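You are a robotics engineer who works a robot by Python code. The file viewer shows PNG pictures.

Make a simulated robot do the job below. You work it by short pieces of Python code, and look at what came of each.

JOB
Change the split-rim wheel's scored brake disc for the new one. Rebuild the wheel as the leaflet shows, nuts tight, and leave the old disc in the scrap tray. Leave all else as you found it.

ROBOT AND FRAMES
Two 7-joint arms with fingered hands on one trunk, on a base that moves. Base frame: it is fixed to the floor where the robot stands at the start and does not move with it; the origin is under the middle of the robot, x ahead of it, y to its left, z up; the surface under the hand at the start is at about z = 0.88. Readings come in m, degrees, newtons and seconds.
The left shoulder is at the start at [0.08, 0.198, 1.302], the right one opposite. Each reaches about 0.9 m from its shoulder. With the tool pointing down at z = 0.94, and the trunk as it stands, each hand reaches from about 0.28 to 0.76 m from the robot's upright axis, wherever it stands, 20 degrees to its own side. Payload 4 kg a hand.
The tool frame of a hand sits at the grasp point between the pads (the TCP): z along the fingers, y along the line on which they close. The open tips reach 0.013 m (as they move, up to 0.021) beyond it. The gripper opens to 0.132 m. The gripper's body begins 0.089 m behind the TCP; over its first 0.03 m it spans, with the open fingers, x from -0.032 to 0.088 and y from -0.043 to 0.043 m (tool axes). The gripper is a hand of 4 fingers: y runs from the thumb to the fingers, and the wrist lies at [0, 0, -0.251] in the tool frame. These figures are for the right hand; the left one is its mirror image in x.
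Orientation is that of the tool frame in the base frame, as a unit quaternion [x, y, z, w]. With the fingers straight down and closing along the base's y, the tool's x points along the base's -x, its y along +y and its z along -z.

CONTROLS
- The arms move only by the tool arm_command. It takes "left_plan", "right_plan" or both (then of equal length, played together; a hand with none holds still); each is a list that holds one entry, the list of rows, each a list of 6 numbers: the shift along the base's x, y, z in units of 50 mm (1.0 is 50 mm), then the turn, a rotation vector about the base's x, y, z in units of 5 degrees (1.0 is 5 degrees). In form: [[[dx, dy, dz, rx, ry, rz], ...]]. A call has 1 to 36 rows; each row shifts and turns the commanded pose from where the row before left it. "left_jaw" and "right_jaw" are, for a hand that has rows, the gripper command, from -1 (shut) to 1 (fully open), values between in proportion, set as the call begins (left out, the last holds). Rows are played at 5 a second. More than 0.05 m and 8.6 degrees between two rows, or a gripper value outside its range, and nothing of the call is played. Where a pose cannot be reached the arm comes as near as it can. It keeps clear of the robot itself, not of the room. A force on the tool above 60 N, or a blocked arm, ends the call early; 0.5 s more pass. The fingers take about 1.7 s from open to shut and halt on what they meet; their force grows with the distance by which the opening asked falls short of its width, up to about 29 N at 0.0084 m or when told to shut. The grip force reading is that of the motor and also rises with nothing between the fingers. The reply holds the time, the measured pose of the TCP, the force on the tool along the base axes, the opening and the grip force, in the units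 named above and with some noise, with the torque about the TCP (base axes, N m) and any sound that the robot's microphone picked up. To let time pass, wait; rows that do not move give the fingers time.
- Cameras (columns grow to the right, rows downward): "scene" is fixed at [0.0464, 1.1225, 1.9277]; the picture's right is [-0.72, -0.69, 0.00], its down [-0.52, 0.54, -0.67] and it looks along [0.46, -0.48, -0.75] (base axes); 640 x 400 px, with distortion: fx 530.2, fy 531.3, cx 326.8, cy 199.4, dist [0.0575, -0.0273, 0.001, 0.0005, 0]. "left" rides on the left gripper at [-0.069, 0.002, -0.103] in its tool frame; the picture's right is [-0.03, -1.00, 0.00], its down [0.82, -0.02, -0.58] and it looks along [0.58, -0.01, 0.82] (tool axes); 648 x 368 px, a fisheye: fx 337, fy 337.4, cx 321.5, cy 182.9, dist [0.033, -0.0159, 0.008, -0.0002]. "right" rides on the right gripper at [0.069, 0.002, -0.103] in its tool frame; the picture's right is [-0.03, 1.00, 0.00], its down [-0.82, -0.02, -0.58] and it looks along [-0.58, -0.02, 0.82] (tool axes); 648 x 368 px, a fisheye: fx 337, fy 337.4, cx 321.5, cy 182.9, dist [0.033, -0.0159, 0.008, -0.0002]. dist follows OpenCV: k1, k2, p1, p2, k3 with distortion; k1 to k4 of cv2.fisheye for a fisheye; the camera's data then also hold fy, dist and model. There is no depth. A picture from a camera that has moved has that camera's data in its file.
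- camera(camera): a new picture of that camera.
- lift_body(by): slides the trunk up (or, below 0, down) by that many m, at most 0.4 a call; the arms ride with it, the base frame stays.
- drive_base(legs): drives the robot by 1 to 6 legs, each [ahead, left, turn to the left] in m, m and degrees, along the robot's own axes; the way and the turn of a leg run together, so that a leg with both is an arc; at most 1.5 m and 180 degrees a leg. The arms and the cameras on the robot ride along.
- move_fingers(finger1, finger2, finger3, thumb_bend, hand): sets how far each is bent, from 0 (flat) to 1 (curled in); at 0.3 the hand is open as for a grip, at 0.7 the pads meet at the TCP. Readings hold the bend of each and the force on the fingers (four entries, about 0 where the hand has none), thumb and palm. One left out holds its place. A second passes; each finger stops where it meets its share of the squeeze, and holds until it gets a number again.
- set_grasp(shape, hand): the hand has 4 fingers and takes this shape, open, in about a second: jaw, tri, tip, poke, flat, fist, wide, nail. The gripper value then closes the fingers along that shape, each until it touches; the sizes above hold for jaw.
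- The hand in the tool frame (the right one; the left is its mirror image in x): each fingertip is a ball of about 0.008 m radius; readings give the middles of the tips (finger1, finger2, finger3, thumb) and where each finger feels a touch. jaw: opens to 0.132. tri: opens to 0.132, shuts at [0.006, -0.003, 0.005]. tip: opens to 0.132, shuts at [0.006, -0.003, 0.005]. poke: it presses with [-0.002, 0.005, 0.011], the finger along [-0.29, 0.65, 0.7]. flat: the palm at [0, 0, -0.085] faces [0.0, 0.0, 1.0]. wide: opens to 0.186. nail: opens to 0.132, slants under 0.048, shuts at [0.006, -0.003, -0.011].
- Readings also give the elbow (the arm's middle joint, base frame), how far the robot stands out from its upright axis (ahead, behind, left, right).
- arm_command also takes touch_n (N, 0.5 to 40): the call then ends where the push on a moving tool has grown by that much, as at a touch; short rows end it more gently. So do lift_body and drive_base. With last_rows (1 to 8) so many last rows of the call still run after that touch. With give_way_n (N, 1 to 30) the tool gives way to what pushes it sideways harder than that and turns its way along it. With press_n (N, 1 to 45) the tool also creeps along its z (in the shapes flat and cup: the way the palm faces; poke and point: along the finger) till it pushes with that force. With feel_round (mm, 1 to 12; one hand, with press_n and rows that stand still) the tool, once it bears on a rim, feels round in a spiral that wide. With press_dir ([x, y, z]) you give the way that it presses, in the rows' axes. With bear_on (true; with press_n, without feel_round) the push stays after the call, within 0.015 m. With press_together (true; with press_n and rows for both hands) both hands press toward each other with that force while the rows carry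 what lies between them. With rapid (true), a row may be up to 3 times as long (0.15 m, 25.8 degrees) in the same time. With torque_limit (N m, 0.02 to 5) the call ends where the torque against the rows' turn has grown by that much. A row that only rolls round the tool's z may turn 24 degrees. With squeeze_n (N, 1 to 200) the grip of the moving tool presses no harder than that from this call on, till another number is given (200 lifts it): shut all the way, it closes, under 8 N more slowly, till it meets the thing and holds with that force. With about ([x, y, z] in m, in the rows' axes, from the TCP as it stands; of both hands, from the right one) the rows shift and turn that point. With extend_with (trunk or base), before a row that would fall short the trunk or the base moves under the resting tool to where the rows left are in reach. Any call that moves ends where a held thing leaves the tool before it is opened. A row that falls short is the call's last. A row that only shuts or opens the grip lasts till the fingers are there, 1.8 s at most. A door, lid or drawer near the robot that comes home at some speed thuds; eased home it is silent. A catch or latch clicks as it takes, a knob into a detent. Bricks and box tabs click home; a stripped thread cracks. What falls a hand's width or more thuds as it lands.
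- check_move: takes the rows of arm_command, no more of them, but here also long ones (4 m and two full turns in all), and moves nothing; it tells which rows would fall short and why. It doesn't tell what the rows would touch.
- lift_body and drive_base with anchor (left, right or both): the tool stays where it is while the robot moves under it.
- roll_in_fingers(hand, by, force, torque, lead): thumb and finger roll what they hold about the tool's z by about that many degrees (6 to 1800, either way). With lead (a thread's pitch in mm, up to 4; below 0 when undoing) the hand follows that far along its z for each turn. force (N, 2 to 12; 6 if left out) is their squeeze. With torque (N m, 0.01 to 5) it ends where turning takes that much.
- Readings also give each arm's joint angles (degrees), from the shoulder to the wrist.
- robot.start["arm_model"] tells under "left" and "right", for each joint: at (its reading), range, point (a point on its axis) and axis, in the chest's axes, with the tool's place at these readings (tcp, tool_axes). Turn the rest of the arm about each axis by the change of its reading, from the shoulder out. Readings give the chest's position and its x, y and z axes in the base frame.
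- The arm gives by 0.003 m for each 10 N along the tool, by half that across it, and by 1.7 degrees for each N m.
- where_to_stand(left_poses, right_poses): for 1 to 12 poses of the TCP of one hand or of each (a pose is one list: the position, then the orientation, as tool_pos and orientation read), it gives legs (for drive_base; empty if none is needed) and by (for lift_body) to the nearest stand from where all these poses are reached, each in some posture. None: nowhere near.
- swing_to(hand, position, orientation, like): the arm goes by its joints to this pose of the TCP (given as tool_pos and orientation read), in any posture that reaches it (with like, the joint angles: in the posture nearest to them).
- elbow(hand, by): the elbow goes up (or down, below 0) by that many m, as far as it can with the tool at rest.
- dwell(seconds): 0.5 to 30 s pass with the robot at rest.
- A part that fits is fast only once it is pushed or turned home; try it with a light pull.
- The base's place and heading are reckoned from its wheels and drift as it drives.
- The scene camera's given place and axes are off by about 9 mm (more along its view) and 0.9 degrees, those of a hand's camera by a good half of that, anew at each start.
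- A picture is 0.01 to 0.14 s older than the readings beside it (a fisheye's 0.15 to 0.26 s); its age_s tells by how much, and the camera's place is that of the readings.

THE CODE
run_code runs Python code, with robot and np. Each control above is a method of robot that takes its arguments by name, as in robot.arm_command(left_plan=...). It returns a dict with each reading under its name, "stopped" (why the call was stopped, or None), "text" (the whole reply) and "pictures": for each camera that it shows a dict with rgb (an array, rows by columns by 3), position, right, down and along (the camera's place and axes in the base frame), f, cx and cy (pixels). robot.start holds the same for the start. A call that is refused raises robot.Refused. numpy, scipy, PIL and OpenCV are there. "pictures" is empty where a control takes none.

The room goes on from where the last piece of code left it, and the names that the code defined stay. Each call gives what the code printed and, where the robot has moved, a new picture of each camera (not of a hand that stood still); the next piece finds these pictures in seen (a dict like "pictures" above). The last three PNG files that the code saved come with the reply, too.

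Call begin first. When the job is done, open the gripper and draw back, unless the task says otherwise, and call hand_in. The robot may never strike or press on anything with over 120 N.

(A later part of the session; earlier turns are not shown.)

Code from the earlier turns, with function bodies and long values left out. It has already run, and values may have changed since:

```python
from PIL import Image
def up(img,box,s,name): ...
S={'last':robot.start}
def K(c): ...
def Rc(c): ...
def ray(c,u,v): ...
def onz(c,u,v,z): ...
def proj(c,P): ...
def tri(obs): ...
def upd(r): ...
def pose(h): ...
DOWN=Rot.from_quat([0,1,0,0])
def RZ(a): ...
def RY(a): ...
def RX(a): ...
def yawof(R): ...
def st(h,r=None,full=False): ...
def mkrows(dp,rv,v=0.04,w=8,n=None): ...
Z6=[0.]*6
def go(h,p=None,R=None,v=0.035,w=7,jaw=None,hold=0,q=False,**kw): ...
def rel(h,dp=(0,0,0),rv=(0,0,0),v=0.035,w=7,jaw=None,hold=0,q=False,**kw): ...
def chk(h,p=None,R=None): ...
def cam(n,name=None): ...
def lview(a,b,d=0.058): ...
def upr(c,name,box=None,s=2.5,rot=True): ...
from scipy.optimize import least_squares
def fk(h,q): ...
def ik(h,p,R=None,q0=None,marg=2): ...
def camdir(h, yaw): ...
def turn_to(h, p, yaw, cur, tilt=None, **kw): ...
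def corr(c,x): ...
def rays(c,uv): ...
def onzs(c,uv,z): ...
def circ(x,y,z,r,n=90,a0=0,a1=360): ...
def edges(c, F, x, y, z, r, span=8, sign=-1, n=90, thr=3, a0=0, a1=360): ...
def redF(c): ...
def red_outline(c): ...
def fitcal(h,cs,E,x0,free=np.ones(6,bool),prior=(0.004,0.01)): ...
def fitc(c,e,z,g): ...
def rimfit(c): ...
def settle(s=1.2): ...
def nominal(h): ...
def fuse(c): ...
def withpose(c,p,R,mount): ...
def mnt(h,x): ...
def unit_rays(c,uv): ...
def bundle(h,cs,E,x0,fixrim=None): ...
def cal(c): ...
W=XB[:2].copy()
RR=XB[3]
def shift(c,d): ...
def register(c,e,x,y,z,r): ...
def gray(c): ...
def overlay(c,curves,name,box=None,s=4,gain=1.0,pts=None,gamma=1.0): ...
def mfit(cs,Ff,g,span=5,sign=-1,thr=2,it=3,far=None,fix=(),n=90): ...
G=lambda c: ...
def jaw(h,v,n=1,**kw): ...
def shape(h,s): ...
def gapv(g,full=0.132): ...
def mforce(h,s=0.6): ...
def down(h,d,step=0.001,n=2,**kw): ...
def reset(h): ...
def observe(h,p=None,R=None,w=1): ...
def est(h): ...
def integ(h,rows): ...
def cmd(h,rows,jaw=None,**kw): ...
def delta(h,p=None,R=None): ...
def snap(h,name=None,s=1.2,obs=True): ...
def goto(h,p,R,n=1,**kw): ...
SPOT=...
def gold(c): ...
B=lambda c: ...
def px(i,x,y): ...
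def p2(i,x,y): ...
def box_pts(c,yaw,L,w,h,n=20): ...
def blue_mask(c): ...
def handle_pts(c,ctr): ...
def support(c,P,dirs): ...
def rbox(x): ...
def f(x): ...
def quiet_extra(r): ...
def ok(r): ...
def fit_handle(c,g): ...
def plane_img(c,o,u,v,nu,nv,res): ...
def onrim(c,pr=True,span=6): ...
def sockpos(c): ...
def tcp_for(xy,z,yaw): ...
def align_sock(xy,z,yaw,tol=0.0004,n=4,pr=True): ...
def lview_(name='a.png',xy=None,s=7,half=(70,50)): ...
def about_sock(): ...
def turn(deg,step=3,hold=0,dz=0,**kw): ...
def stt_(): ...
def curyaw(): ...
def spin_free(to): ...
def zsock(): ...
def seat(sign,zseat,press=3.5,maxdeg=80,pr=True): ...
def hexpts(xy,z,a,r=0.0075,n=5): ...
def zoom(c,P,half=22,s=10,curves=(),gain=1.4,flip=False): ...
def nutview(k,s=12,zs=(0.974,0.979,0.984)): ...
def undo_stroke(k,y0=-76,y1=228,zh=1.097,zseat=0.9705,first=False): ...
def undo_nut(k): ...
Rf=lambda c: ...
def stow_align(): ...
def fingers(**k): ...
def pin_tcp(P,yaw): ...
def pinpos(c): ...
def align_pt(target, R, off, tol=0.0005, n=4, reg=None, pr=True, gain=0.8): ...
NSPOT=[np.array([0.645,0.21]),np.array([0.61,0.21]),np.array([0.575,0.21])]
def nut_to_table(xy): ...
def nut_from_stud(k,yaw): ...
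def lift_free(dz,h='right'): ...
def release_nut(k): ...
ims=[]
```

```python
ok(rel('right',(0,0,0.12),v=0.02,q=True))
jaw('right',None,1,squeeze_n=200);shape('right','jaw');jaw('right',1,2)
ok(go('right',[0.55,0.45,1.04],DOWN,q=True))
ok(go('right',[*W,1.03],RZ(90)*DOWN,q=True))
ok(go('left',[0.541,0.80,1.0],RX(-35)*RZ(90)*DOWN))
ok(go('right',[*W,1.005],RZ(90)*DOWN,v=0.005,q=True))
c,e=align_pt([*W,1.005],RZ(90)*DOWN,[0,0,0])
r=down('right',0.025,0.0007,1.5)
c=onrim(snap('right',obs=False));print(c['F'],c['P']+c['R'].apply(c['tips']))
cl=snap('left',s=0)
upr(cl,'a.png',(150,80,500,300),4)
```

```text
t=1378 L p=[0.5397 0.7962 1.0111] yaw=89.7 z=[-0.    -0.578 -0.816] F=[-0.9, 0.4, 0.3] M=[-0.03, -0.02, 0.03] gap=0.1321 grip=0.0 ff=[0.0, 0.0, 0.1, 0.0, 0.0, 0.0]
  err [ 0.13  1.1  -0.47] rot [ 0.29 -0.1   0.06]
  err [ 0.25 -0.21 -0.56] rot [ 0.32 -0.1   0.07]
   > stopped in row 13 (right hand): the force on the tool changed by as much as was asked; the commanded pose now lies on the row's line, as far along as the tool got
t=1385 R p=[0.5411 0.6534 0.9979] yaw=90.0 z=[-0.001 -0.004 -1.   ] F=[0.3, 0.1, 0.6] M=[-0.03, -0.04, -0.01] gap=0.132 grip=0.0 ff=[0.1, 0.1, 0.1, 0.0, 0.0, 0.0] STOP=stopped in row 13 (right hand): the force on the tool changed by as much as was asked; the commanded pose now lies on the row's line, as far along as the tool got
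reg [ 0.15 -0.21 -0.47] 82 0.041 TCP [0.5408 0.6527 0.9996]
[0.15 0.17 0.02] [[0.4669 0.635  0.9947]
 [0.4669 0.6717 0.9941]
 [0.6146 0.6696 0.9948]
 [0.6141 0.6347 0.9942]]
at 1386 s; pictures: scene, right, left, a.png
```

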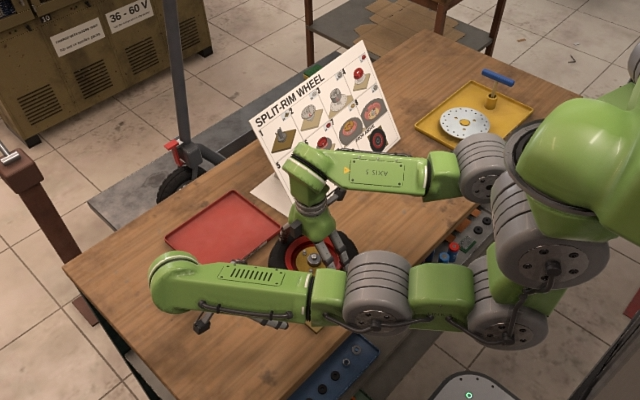

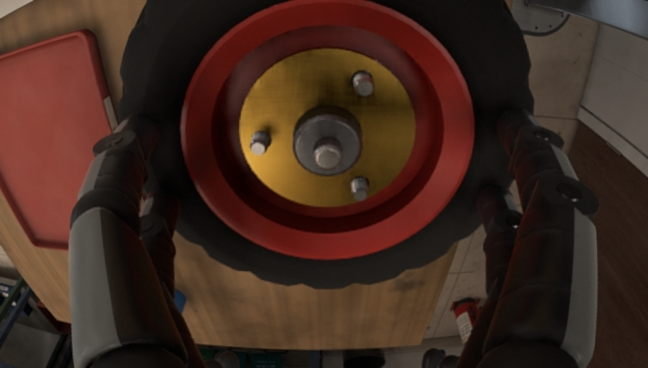

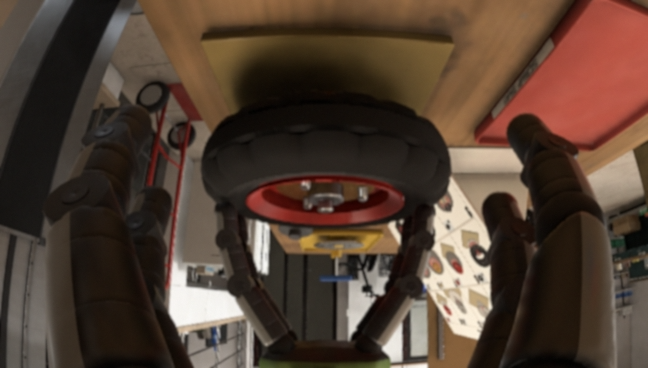

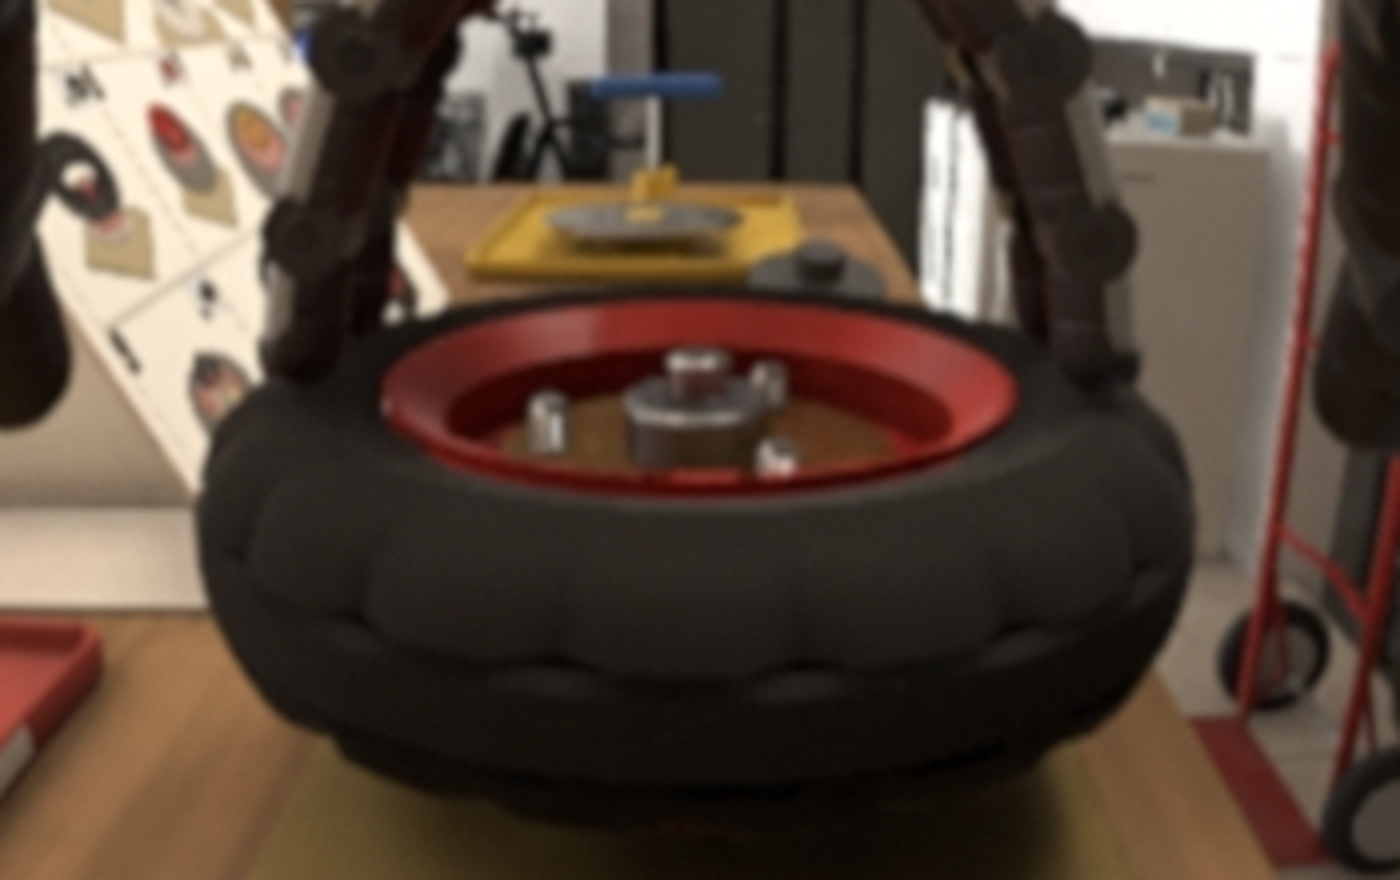

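```python
R90=RZ(90)*DOWN
ok(rel('right',(0,0,0.012),v=0.004,q=True))
jaw('right',gapv(0.066),2)
ok(go('right',[*W,0.996],R90,v=0.003,touch_n=2,q=True))
c,e=align_pt([*W,0.996],R90,[0,0,0])
for g in [0.066,0.062,0.059,0.056]:
    if g!=0.066:
        lift_free(0.004);jaw('right',gapv(g),3)
    r=down('right',0.018,0.0006,1.5)
    c=onrim(snap('right',s=0.6,obs=False),pr=False);t=c['P']+c['R'].apply(c['tips'])
    print(g,c['P'],c['F'],'tip r',np.hypot(*(t[:,:2]-W).T).round(4),'z',t[:,2].round(4),S['last'].get('right_touch'))
overlay(c,[],'a.png',(130,20,520,300),3,gain=1.5);
```

```text
err [-0.04  0.03 -1.49] rot [0.05 0.25 0.02]
   > stopped in row 21 (right hand): the force on the tool changed by as much as was asked; the commanded pose now lies on the row's line, as far along as the tool got
t=1396 R p=[0.5392 0.6516 0.9899] yaw=90.0 z=[ 0.004 -0.001 -1.   ] F=[0.9, -0.3, 0.9] M=[0.0, 0.02, -0.01] gap=0.0657 grip=0.2 ff=[0.0, 0.3, 0.0, 0.0, 0.1, 0.1] STOP=stopped in row 21 (right hand): the force on the tool changed by as much as was asked; the commanded pose now lies on the row's line, as far along as the tool got
0.066 [0.5395 0.6521 0.9892] [ 0.12 -0.09 -0.2 ] tip r [0.0454 0.0454 0.0422 0.0445] z [0.9841 0.9842 0.9842 0.9847] None
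   > stopped in row 18 (right hand): the force on the tool changed by as much as was asked; the commanded pose now lies on the row's line, as far along as the tool got
t=1403 R p=[0.5395 0.6523 0.9864] yaw=90.0 z=[ 0.004 -0.001 -1.   ] F=[0.2, 0.1, -0.5] M=[0.0, 0.02, 0.01] gap=0.0616 grip=0.1 ff=[0.0, 0.0, 0.0, 0.0, 0.1, 0.0] STOP=stopped in row 18 (right hand): the force on the tool changed by as much as was asked; the commanded pose now lies on the row's line, as far along as the tool got
0.062 [0.5401 0.6519 0.9881] [-0.13 -0.23  0.22] tip r [0.0439 0.0433 0.0416 0.0428] z [0.983  0.9833 0.9835 0.9831] None
   > stopped in row 21 (right hand): the force on the tool changed by as much as was asked; the commanded pose now lies on the row's line, as far along as the tool got
t=1409 R p=[0.5388 0.6522 0.9815] yaw=90.0 z=[ 0.001 -0.001 -1.   ] F=[0.3, -0.7, 0.0] M=[-0.02, -0.02, -0.01] gap=0.0588 grip=0.0 ff=[0.2, 0.3, 0.1, 0.1, 0.1, 0.0] STOP=stopped in row 21 (right hand): the force on the tool changed by as much as was asked; the commanded pose now lies on the row's line, as far along as the tool got
0.059 [0.54   0.6519 0.9829] [ 0.54 -0.32 -0.11] tip r [0.042  0.0414 0.0416 0.0407] z [0.9786 0.978  0.9769 0.978 ] None
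   > stopped in row 12 (right hand): the force on the tool changed by as much as was asked; the commanded pose now lies on the row's line, as far along as the tool got
t=1415 R p=[0.5404 0.6519 0.9827] yaw=90.0 z=[ 0.004 -0.001 -1.   ] F=[0.3, 0.1, 0.0] M=[0.0, 0.03, 0.03] gap=0.0557 grip=0.0 ff=[0.0, 0.0, 0.0, 0.1, 0.0, 0.1] STOP=stopped in row 12 (right hand): the force on the tool changed by as much as was asked; the commanded pose now lies on the row's line, as far along as the tool got
0.056 [0.5405 0.6521 0.9847] [ 0.01  0.02 -0.05] tip r [0.0389 0.0404 0.0397 0.0405] z [0.98   0.9792 0.9805 0.9796] None
at 1415 s; pictures: scene, right, a.png
```

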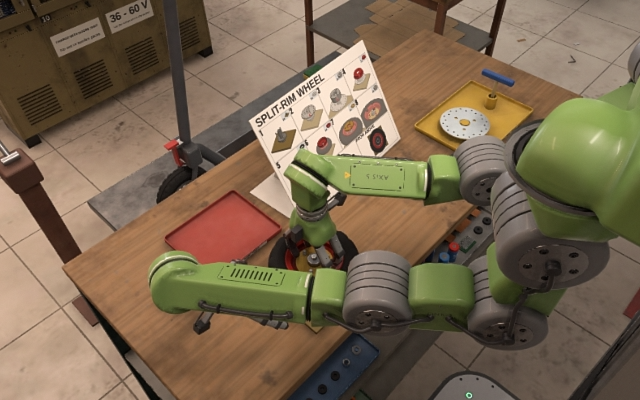

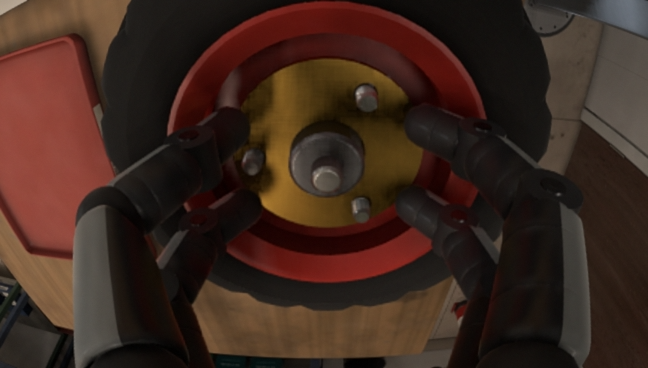

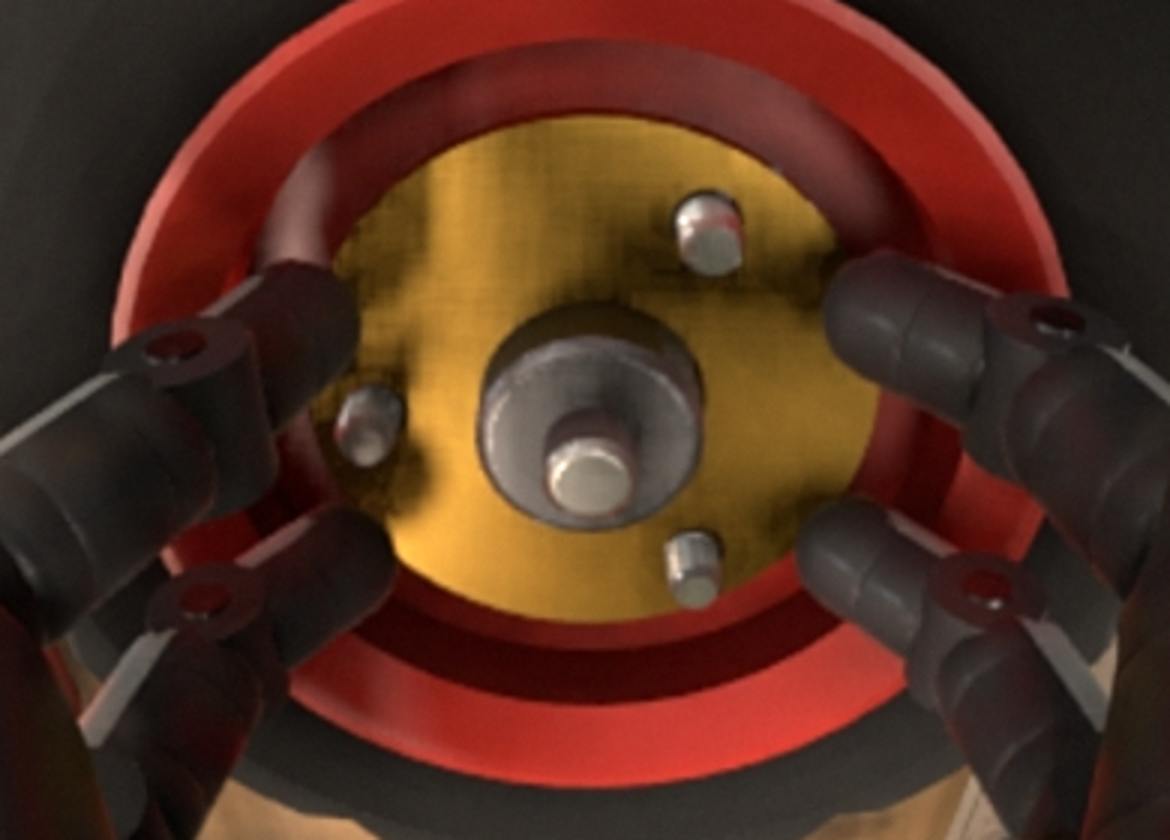

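```python
lift_free(0.004);jaw('right',gapv(0.060),3)
c,e=align_pt([*W,0.988],R90,[0,0,0],tol=0.0004)
r=cmd('right',[Z6]*12,press_n=5);st('right',full=True);print(r.get('right_touch'))
c=onrim(snap('right',s=0,obs=False),pr=False);t=c['P']+c['R'].apply(c['tips']);print(c['P'],np.hypot(*(t[:,:2]-W).T).round(4),t[:,2].round(4))
r=cmd('right',[Z6]*8,jaw=gapv(0.044),press_n=4,squeeze_n=10);st('right',full=True);print(r.get('right_touch'))
c=onrim(snap('right',s=0.6,obs=False),pr=False);t=c['P']+c['R'].apply(c['tips']);print(c['P'],c['F'],np.hypot(*(t[:,:2]-W).T).round(4),t[:,2].round(4))
overlay(c,[],'a.png',(130,20,520,300),3,gain=1.5);
```

```text
err [-0.24  0.3  -0.89] rot [0.1  0.24 0.02]
t=1421 R p=[0.5389 0.6537 0.9799] yaw=89.9 z=[ 0.004  0.001 -1.   ] F=[-0.8, -0.4, 3.9] M=[0.06, 0.09, 0.01] gap=0.0593 grip=0.0 ff=[2.4, 3.0, 3.0, 0.0, 2.2, 0.0] q=[-44.6, 29.6, 30.6, 36.1, 140.0, 118.3, 4.1] elb=[0.3167, 0.4358, 1.236] tips=[[0.0174, 0.0362, 0.0053], [-0.0182, 0.037, 0.0049], [-0.0173, -0.0372, 0.0056], [0.0177, -0.0376, 0.0037]] bend=[0.52, 0.52, 0.52, 0.51]
[[0.0212, 0.0437, 0.0072], [-0.0223, 0.0453, 0.0047], [-0.0214, -0.0448, 0.0046], [0.0229, -0.0454, 0.0054]]
[0.5409 0.6525 0.9804] [0.0399 0.0409 0.0413 0.0419] [0.975  0.9754 0.9749 0.9768]
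t=1423 R p=[0.5389 0.6538 0.9801] yaw=90.0 z=[ 0.001 -0.001 -1.   ] F=[-0.2, -0.1, 4.0] M=[-0.01, 0.07, 0.0] gap=0.0545 grip=9.7 ff=[10.2, 9.9, 9.1, 0.0, 8.2, 0.0] q=[-44.6, 29.6, 30.6, 36.1, 139.9, 118.4, 4.0] elb=[0.3167, 0.4358, 1.236] tips=[[0.0174, 0.0362, 0.0053], [-0.0182, 0.037, 0.0049], [-0.0169, -0.036, 0.0045], [0.0177, -0.0342, 0.0047]] bend=[0.52, 0.52, 0.53, 0.55]
[[0.0147, 0.0369, 0.0139], [-0.0153, 0.0381, 0.0136], [-0.0136, -0.0364, 0.014], [0.0143, -0.0366, 0.0137]]
[0.5411 0.6526 0.9807] [ 0.29 -0.49  4.13] [0.0397 0.0407 0.0403 0.0391] [0.9753 0.9757 0.9762 0.976 ]
at 1423 s; pictures: scene, right, a.png
```

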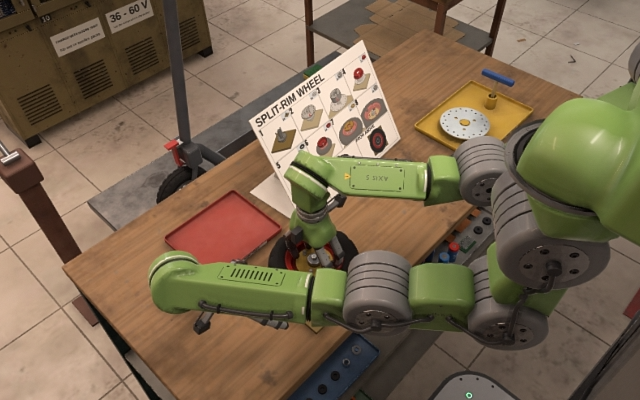

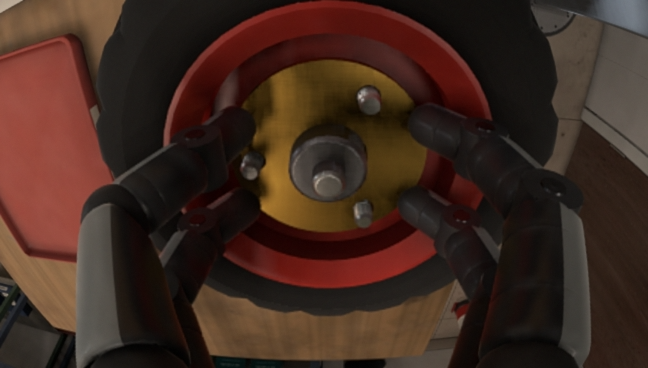

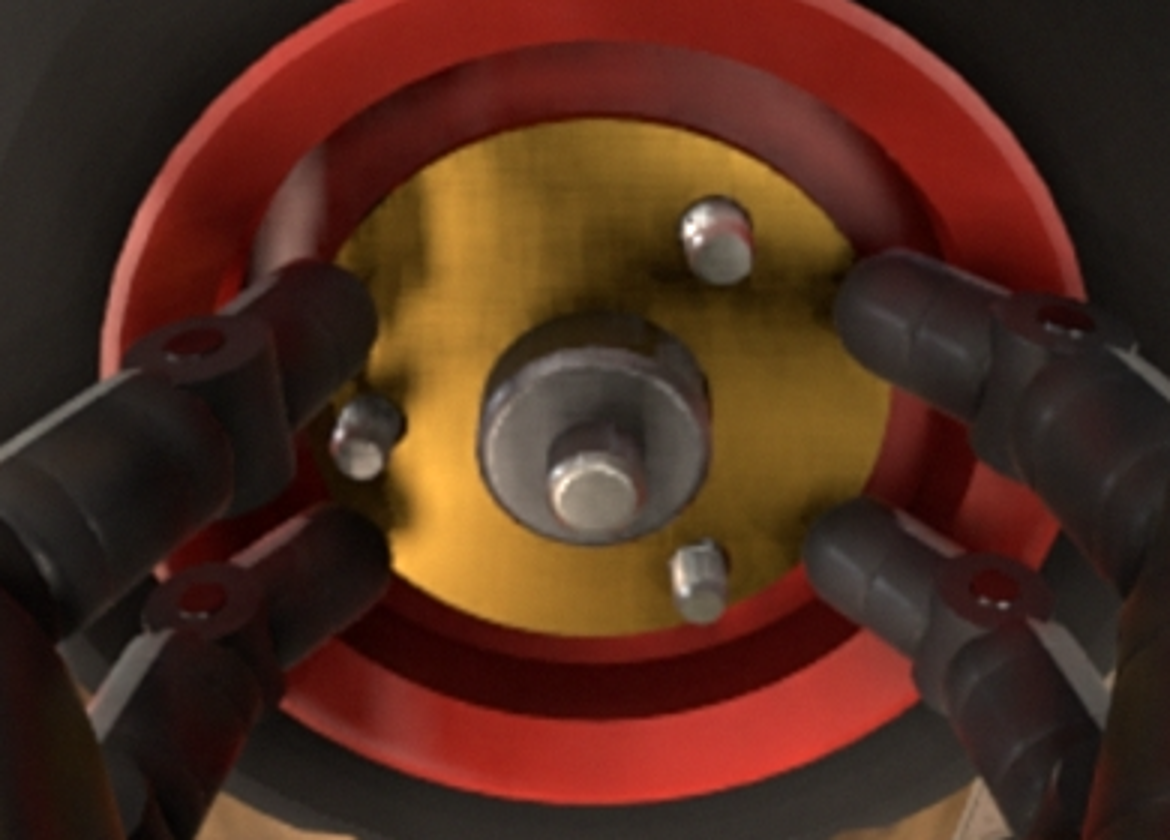

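```python
ims=[]
for dz in [0.004,0.004,0.006]:
    r=rel('right',(0,0,dz),v=0.0007,hold=3);print(r.get('right_mean force'),r.get('right_touch'))
    c=snap('right',s=0.5,obs=False);ims.append(overlay(c,[],None,(200,30,460,270),2.4,gain=1.5))
    if r['stopped'] or r['right_finger_gap']<0.05: break
Image.fromarray(np.hstack(ims)).save('a.png')
```

```text
t=1425 R p=[0.5404 0.6522 0.9827] yaw=90.0 z=[ 0.003  0.    -1.   ] F=[1.5, -2.3, -2.0] M=[-0.01, -0.01, 0.01] gap=0.0545 grip=9.7 ff=[9.3, 9.3, 9.3, 0.1, 8.9, 0.0]
[0.87, -0.54, -2.05] [[0.0136, 0.0365, 0.0136], [-0.0141, 0.0369, 0.0136], [-0.0146, -0.037, 0.0134], [0.0137, -0.0363, 0.0145]]
t=1428 R p=[0.5402 0.6532 0.9872] yaw=90.0 z=[ 0.003  0.    -1.   ] F=[-0.3, -0.5, -2.6] M=[-0.03, -0.01, -0.01] gap=0.0545 grip=10.0 ff=[9.3, 9.4, 9.3, 0.0, 8.7, 0.1]
[0.65, -0.05, -1.54] [[0.0141, 0.037, 0.0149], [-0.0141, 0.0367, 0.014], [-0.0144, -0.0367, 0.014], [0.0134, -0.0375, 0.014]]
t=1431 R p=[0.5401 0.6527 0.9931] yaw=90.0 z=[ 0.003  0.    -1.   ] F=[0.6, 1.0, -1.6] M=[0.0, -0.01, -0.02] gap=0.0545 grip=10.5 ff=[8.9, 9.3, 9.7, 0.1, 8.8, 0.0]
[0.78, 0.41, -1.82] [[0.0141, 0.037, 0.014], [-0.0143, 0.037, 0.0145], [-0.0142, -0.037, 0.0141], [0.014, -0.0371, 0.0142]]
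at 1431 s; pictures: scene, right, a.png
```

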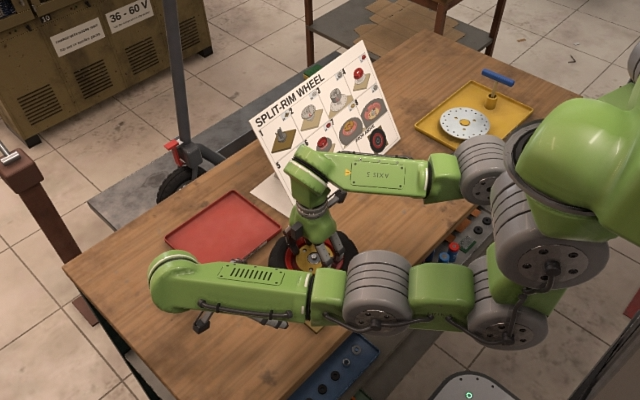

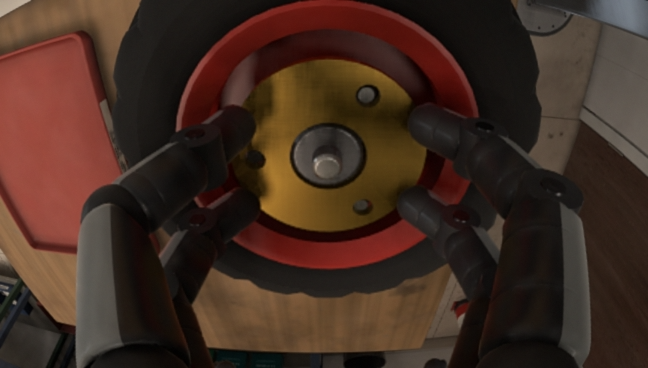

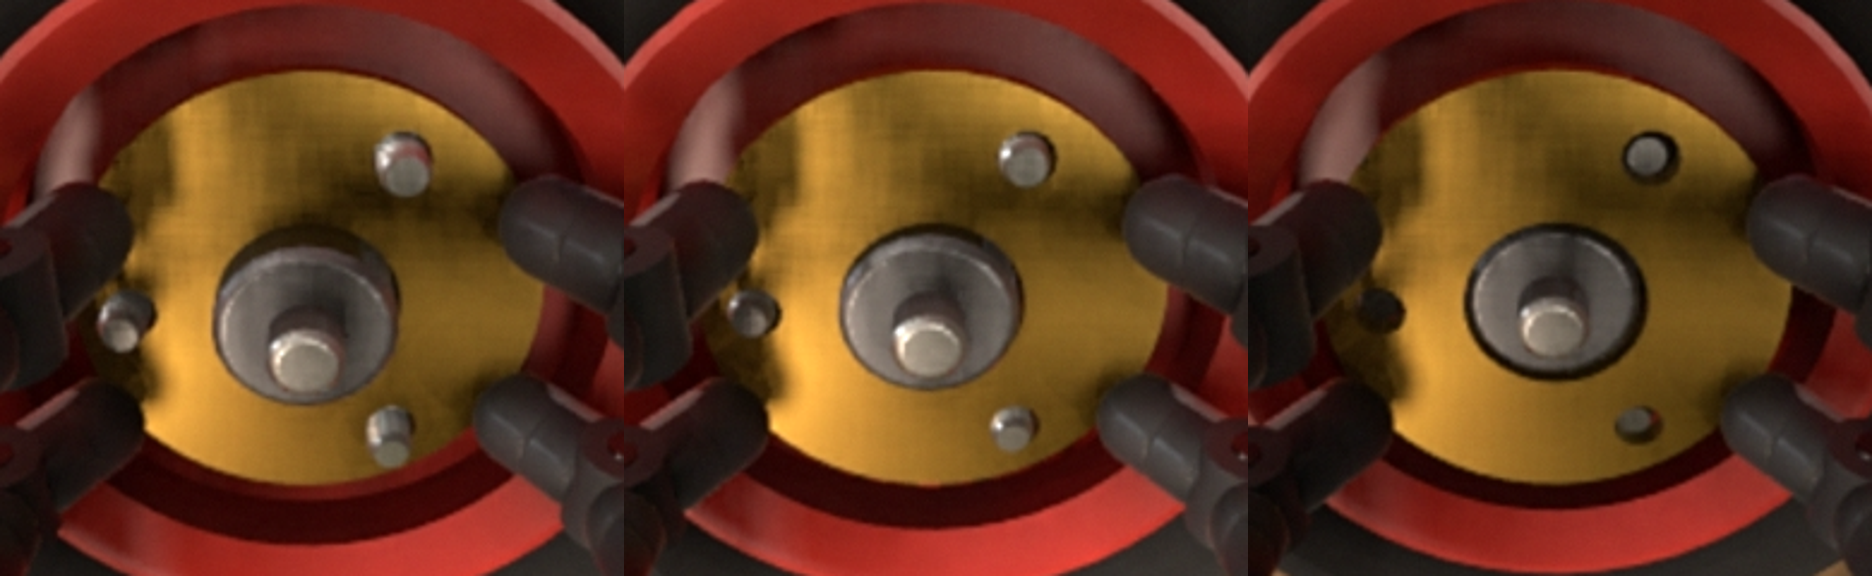

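```python
ok(rel('right',(0,0,0.03),v=0.002,hold=1));c=snap('right','plateheld',s=0.6,obs=False);print(c['F'],S['last'].get('right_touch'))
ok(go('right',[0.58,0.48,1.022],R90,v=0.008,q=True))
ok(go('right',[0.59,0.455,0.95],RZ(45)*DOWN,v=0.006,w=3,q=True))
ok(go('right',[0.605,0.455,0.915],DOWN,v=0.005,w=3,q=True));SPOT['plate']=np.array([0.605,0.455])
print(S['last'].get('right_touch'))
r=down('right',0.022,0.0007,2.5)
c=snap('right',obs=False);print(c['P'],c['F'])
```

```text
t=1434 R p=[0.5407 0.6523 1.024 ] yaw=90.0 z=[ 0.003  0.    -1.   ] F=[-0.3, -0.6, -1.0] M=[0.03, -0.03, 0.02] gap=0.054 grip=10.1 ff=[9.2, 9.5, 9.4, 0.0, 8.9, 0.0]
[-0.1   0.07 -1.48] [[0.0143, 0.0377, 0.0141], [-0.0139, 0.037, 0.0151], [-0.0145, -0.037, 0.0142], [0.0141, -0.0372, 0.0138]]
[[0.0146, 0.0379, 0.0141], [-0.0139, 0.0366, 0.0139], [-0.0135, -0.0365, 0.0141], [0.0145, -0.0366, 0.0139]]
   > stopped in row 28 (right hand): the force on the tool changed by as much as was asked; the commanded pose now lies on the row's line, as far along as the tool got
t=1453 R p=[0.6066 0.4533 0.8981] yaw=0.1 z=[-0.004 -0.004 -1.   ] F=[0.6, 0.6, 0.1] M=[0.02, 0.0, 0.01] gap=0.054 grip=10.3 ff=[8.9, 9.3, 9.3, 0.0, 8.8, 0.0] STOP=stopped in row 28 (right hand): the force on the tool changed by as much as was asked; the commanded pose now lies on the row's line, as far along as the tool got
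[0.6066 0.4528 0.8978] [ 0.33  0.24 -0.27]
at 1455 s; pictures: scene, right
```

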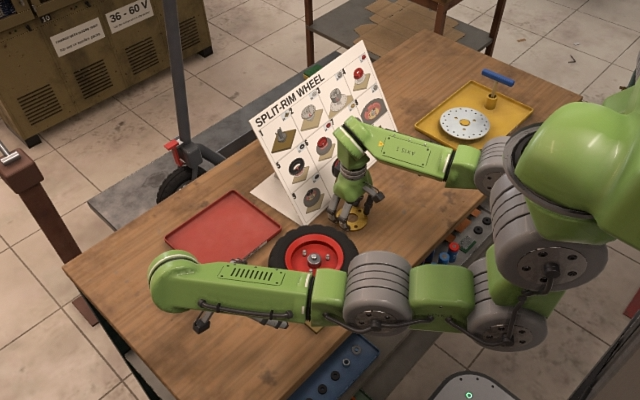

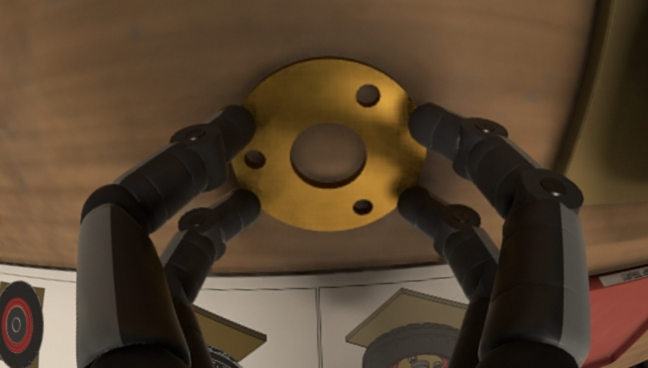

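```python
jaw('right',gapv(0.068),3);lift_free(0.02);ok(rel('right',(0,0,0.03),q=True));c=snap('right','platedown')
ok(go('right',[0.56,0.48,1.04],RZ(45)*DOWN,q=True))
ok(go('right',[*W,1.03],R90,jaw=gapv(0.050),q=True))
c=onrim(snap('right','rimU_on'));overlay(c,[],'b.png',(180,0,480,260),4,gain=1.5)
ok(go('right',[*W,0.995],R90,v=0.005,q=True))
c,e=align_pt([*W,0.995],R90,[0,0,0])
r=down('right',0.022,0.0007,1.5)
c=onrim(snap('right',s=0.6,obs=False),pr=False);print(c['P'],c['F'])
for g in [0.056,0.060,0.064,0.068]:
    r=cmd('right',[Z6]*4,jaw=gapv(g),squeeze_n=200);st('right');print(r['right_mean force'],r.get('right_touch'))
    if max(r['right_finger forces'])>9: break
```

```text
reg [ 0.36 -0.87  0.53] 57 0.054 TCP [0.5409 0.6524 1.0298]
  err [-1.71 -0.57 -1.29] rot [-0.07  0.05  0.18]
  err [-0.77  0.27 -0.4 ] rot [-0.05  0.04  0.16]
  err [ 0.13 -0.32 -1.44] rot [-0.06  0.09  0.18]
   > stopped in row 30 (right hand): the force on the tool changed by as much as was asked; the commanded pose now lies on the row's line, as far along as the tool got
t=1477 R p=[0.5394 0.6531 0.9773] yaw=89.8 z=[ 0.     0.003 -1.   ] F=[-0.3, 0.5, 0.3] M=[0.03, 0.0, 0.02] gap=0.0492 grip=0.0 ff=[0.0, 0.4, 0.1, 0.1, 0.0, 0.1] STOP=stopped in row 30 (right hand): the force on the tool changed by as much as was asked; the commanded pose now lies on the row's line, as far along as the tool got
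[0.5399 0.6529 0.9776] [0.47 0.15 0.19]
t=1479 R p=[0.5396 0.6529 0.9783] yaw=89.7 z=[ 0.     0.003 -1.   ] F=[1.8, -1.0, 1.8] M=[0.01, 0.07, -0.05] gap=0.0545 grip=0.1 ff=[1.2, 2.9, 1.0, 0.0, 0.1, 0.1]
[1.47, -0.36, 0.94] [[0.0227, 0.0463, 0.0022], [-0.0218, 0.0458, 0.0029], [-0.0214, -0.0458, 0.0027], None]
t=1480 R p=[0.5389 0.6523 0.9796] yaw=89.8 z=[ 0.     0.003 -1.   ] F=[3.1, -1.2, 3.4] M=[0.01, 0.07, 0.03] gap=0.0588 grip=0.1 ff=[4.4, 5.6, 4.9, 0.0, 2.1, 0.0]
[2.66, -1.11, 2.5] [[0.0219, 0.0461, 0.003], [-0.0225, 0.0464, 0.0026], [-0.0216, -0.0467, 0.0036], [0.0231, -0.0458, 0.006]]
t=1482 R p=[0.5398 0.653  0.9818] yaw=89.7 z=[-0.006  0.006 -1.   ] F=[0.1, -2.1, 3.8] M=[0.01, 0.18, -0.05] gap=0.061 grip=0.0 ff=[9.7, 8.6, 10.3, 0.0, 8.9, 0.1]
[0.42, -1.5, 4.64] [[0.0223, 0.0468, 0.0064], [-0.0224, 0.045, 0.0075], [-0.022, -0.0468, 0.0058], [0.0222, -0.0456, 0.0069]]
at 1482 s; pictures: scene, right, b.png
```

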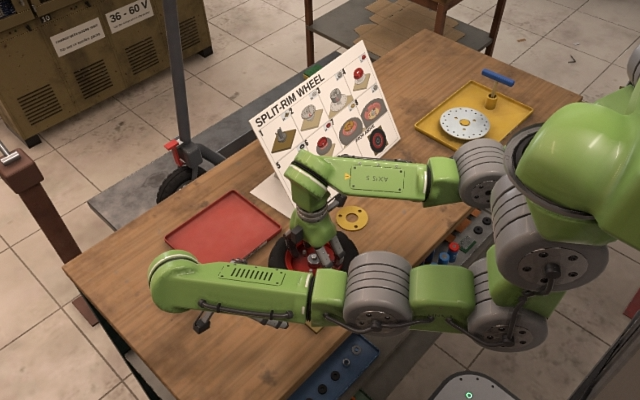

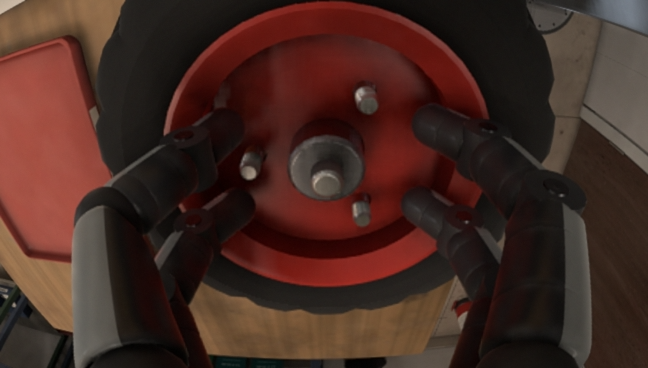

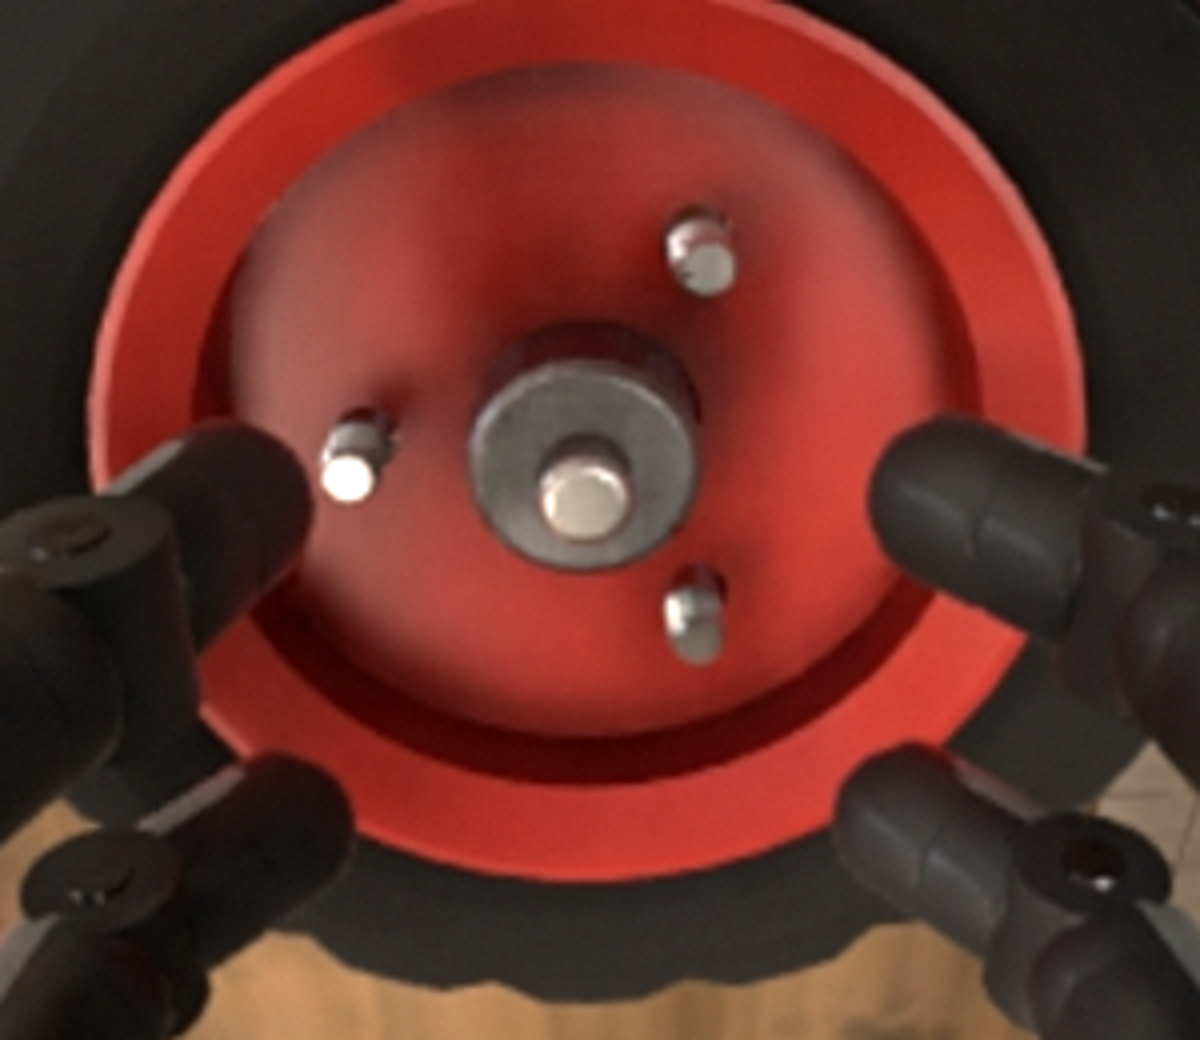

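```python
ims=[]
for dz in [0.002,0.002,0.003]:
    r=rel('right',(0,0,dz),v=0.0007,hold=3);print(r.get('right_mean force'),r.get('right_touch'))
    c=snap('right',s=0.5,obs=False);ims.append(overlay(c,[],None,(200,30,460,270),2.4,gain=1.5))
    if r['stopped']: break
Image.fromarray(np.hstack(ims)).save('a.png')
```

```text
t=1484 R p=[0.5394 0.6532 0.9818] yaw=89.7 z=[ 0.     0.003 -1.   ] F=[0.2, -3.7, 5.6] M=[0.06, 0.11, -0.08] gap=0.0618 grip=0.0 ff=[12.9, 12.7, 15.5, 0.1, 15.2, 0.0]
[-0.14, -4.07, 4.7] [[0.0221, 0.045, 0.006], [-0.0232, 0.0446, 0.0077], [-0.0223, -0.047, 0.0061], [0.0235, -0.0454, 0.006]]
t=1486 R p=[0.5396 0.6528 0.9819] yaw=89.7 z=[ 0.     0.006 -1.   ] F=[0.6, -0.9, -0.3] M=[0.0, 0.02, 0.0] gap=0.0614 grip=0.0 ff=[16.1, 16.6, 16.8, 0.0, 17.3, 0.1]
[0.92, -0.81, 0.44] [[0.023, 0.0461, 0.0066], [-0.0226, 0.0455, 0.0087], [-0.0215, -0.0457, 0.0062], [0.0224, -0.0445, 0.0059]]
t=1489 R p=[0.539  0.6536 0.9833] yaw=89.8 z=[ 0.003  0.003 -1.   ] F=[-0.1, 0.9, -0.2] M=[0.01, -0.01, 0.01] gap=0.0622 grip=0.0 ff=[19.3, 20.9, 20.0, 0.0, 20.7, 0.1]
[1.3, -0.56, -1.73] [[0.0232, 0.0462, 0.007], [-0.0233, 0.0437, 0.0082], [-0.0221, -0.0467, 0.0065], [0.0231, -0.0457, 0.0054]]
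at 1489 s; pictures: scene, right, a.png
```

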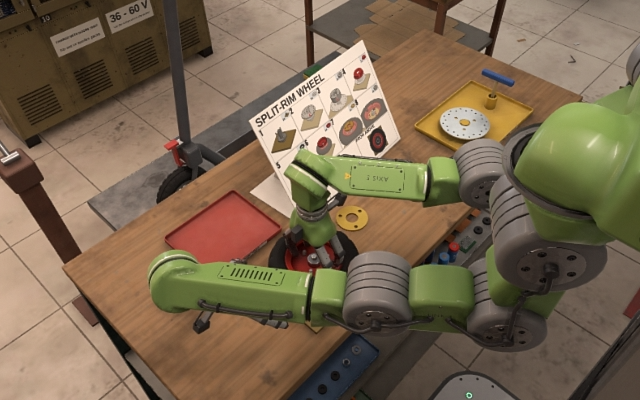

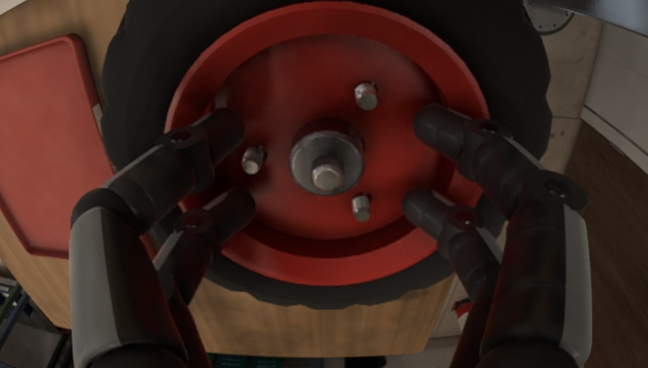

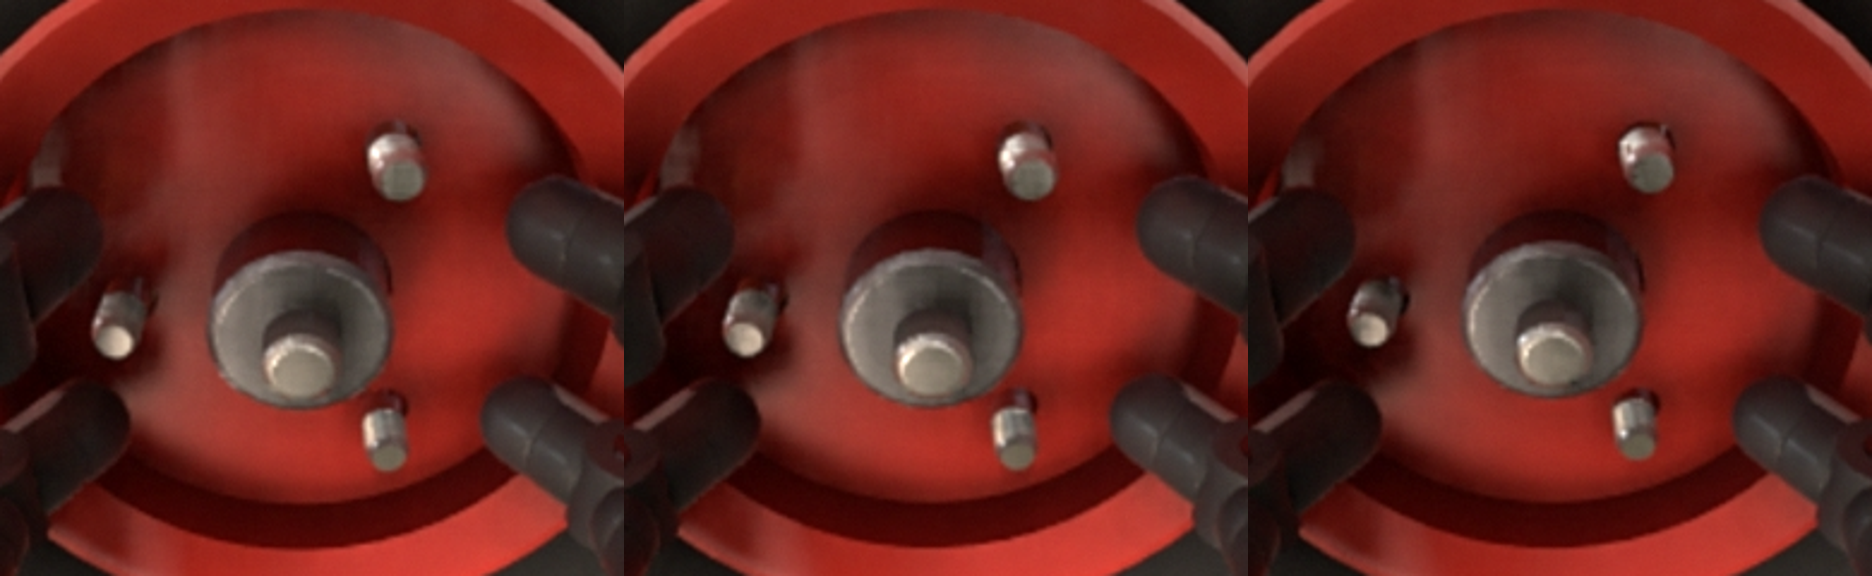

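```python
def rim_in_hand(c,g=None,r=None,Ff=None,span=6,sign=-1,thr=6):
    # circle of known radius with free centre and tilt, in the tool frame
    r=r or RR;Ff=Ff or redF;R=c['R'];P=c['P']
    g=np.array(g if g is not None else [0,0,-0.002]);o=P+R.apply(g)
    e=edges(c,Ff(c),*o,r,span=span,sign=sign,thr=thr);U=R.inv().apply(rays(c,e));o_c=R.inv().apply(c['position']-P)
    def f(x):
        n=np.array([x[3],x[4],1.]);n/=np.linalg.norm(n);t=((x[:3]-o_c)@n)/(U@n);Q=o_c+U*t[:,None]
        return np.r_[(np.linalg.norm(Q-x[:3],axis=1)-r)*1000,x[3:]*1.0]
    s=least_squares(f,np.r_[g,0,0],loss='cauchy',f_scale=0.15,x_scale=[.001]*3+[.01]*2)
    return s.x,len(e),np.median(np.abs(s.fun))
ims=[]
for dz in [0.0,0.004,0.003,0,0]:
    r=rel('right',(0,0,dz),v=0.0007,hold=8);print(r.get('right_mean force'),r.get('right_touch'))
    c=snap('right',s=0.8,obs=False);x,n,m=rim_in_hand(c);print('rim in hand',(x[:3]*1000).round(2),np.degrees(x[3:]).round(2),n,round(m,3))
    if r['stopped']: break
cl=snap('left',s=0)
upr(cl,'a.png',(150,80,500,300),4)
```

```text
t=1491 R p=[0.5391 0.6535 0.9834] yaw=89.8 z=[ 0.003  0.003 -1.   ] F=[0.7, 0.1, -0.5] M=[-0.01, -0.02, 0.0] gap=0.0624 grip=0.0 ff=[22.5, 23.7, 23.0, 0.0, 22.4, 0.0]
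[1.01, -0.11, -1.02] [[0.023, 0.0458, 0.007], [-0.023, 0.0445, 0.0082], [-0.0226, -0.0462, 0.0077], [0.0227, -0.0449, 0.0059]]
rim in hand [-0.33  0.37 -1.88] [ 0.58 -0.23] 58 0.042
t=1495 R p=[0.5392 0.6532 0.9889] yaw=89.7 z=[ 0.003  0.003 -1.   ] F=[3.2, 1.7, -1.1] M=[0.02, -0.03, -0.06] gap=0.0625 grip=0.1 ff=[25.0, 24.3, 24.1, 0.0, 22.3, 0.0]
[2.16, 1.2, -1.61] [[0.0224, 0.0459, 0.0088], [-0.0229, 0.0448, 0.0092], [-0.0228, -0.0457, 0.0066], [0.0239, -0.0445, 0.006]]
rim in hand [-0.36  0.32 -2.07] [ 0.74 -0.5 ] 60 0.041
t=1499 R p=[0.5397 0.6526 0.9909] yaw=89.7 z=[ 0.001  0.001 -1.   ] F=[1.1, 0.7, -2.1] M=[-0.02, -0.06, -0.02] gap=0.0625 grip=0.1 ff=[24.8, 25.3, 24.4, 0.0, 24.9, 0.0]
[0.77, 0.51, -1.09] [[0.0229, 0.0461, 0.0077], [-0.0235, 0.0451, 0.0092], [-0.0234, -0.0462, 0.007], [0.0232, -0.0448, 0.0059]]
rim in hand [-0.32  0.26 -1.8 ] [ 0.44 -0.28] 60 0.035
t=1502 R p=[0.5397 0.6524 0.991 ] yaw=89.7 z=[ 0.004  0.001 -1.   ] F=[2.1, 1.0, -2.4] M=[-0.01, -0.04, -0.06] gap=0.0625 grip=0.1 ff=[25.0, 25.9, 24.0, 0.1, 25.0, 0.0]
[2.51, 1.33, -1.7] [[0.0235, 0.046, 0.0076], [-0.0227, 0.045, 0.0091], [-0.023, -0.0463, 0.0083], [0.023, -0.0449, 0.0059]]
rim in hand [-0.3   0.23 -1.79] [ 0.38 -0.21] 60 0.045
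t=1505 R p=[0.5397 0.6524 0.991 ] yaw=89.7 z=[ 0.004  0.001 -1.   ] F=[1.6, 0.7, -0.8] M=[-0.01, -0.05, -0.03] gap=0.0625 grip=0.1 ff=[25.1, 25.4, 23.3, 0.1, 23.1, 0.1]
[2.34, 1.25, -1.26] [[0.0227, 0.0459, 0.0078], [-0.0236, 0.045, 0.0084], [-0.0228, -0.0467, 0.0072], [0.0228, -0.0444, 0.0062]]
rim in hand [-0.32  0.27 -1.75] [ 0.37 -0.27] 60 0.034
at 1505 s; pictures: scene, right, a.png
```

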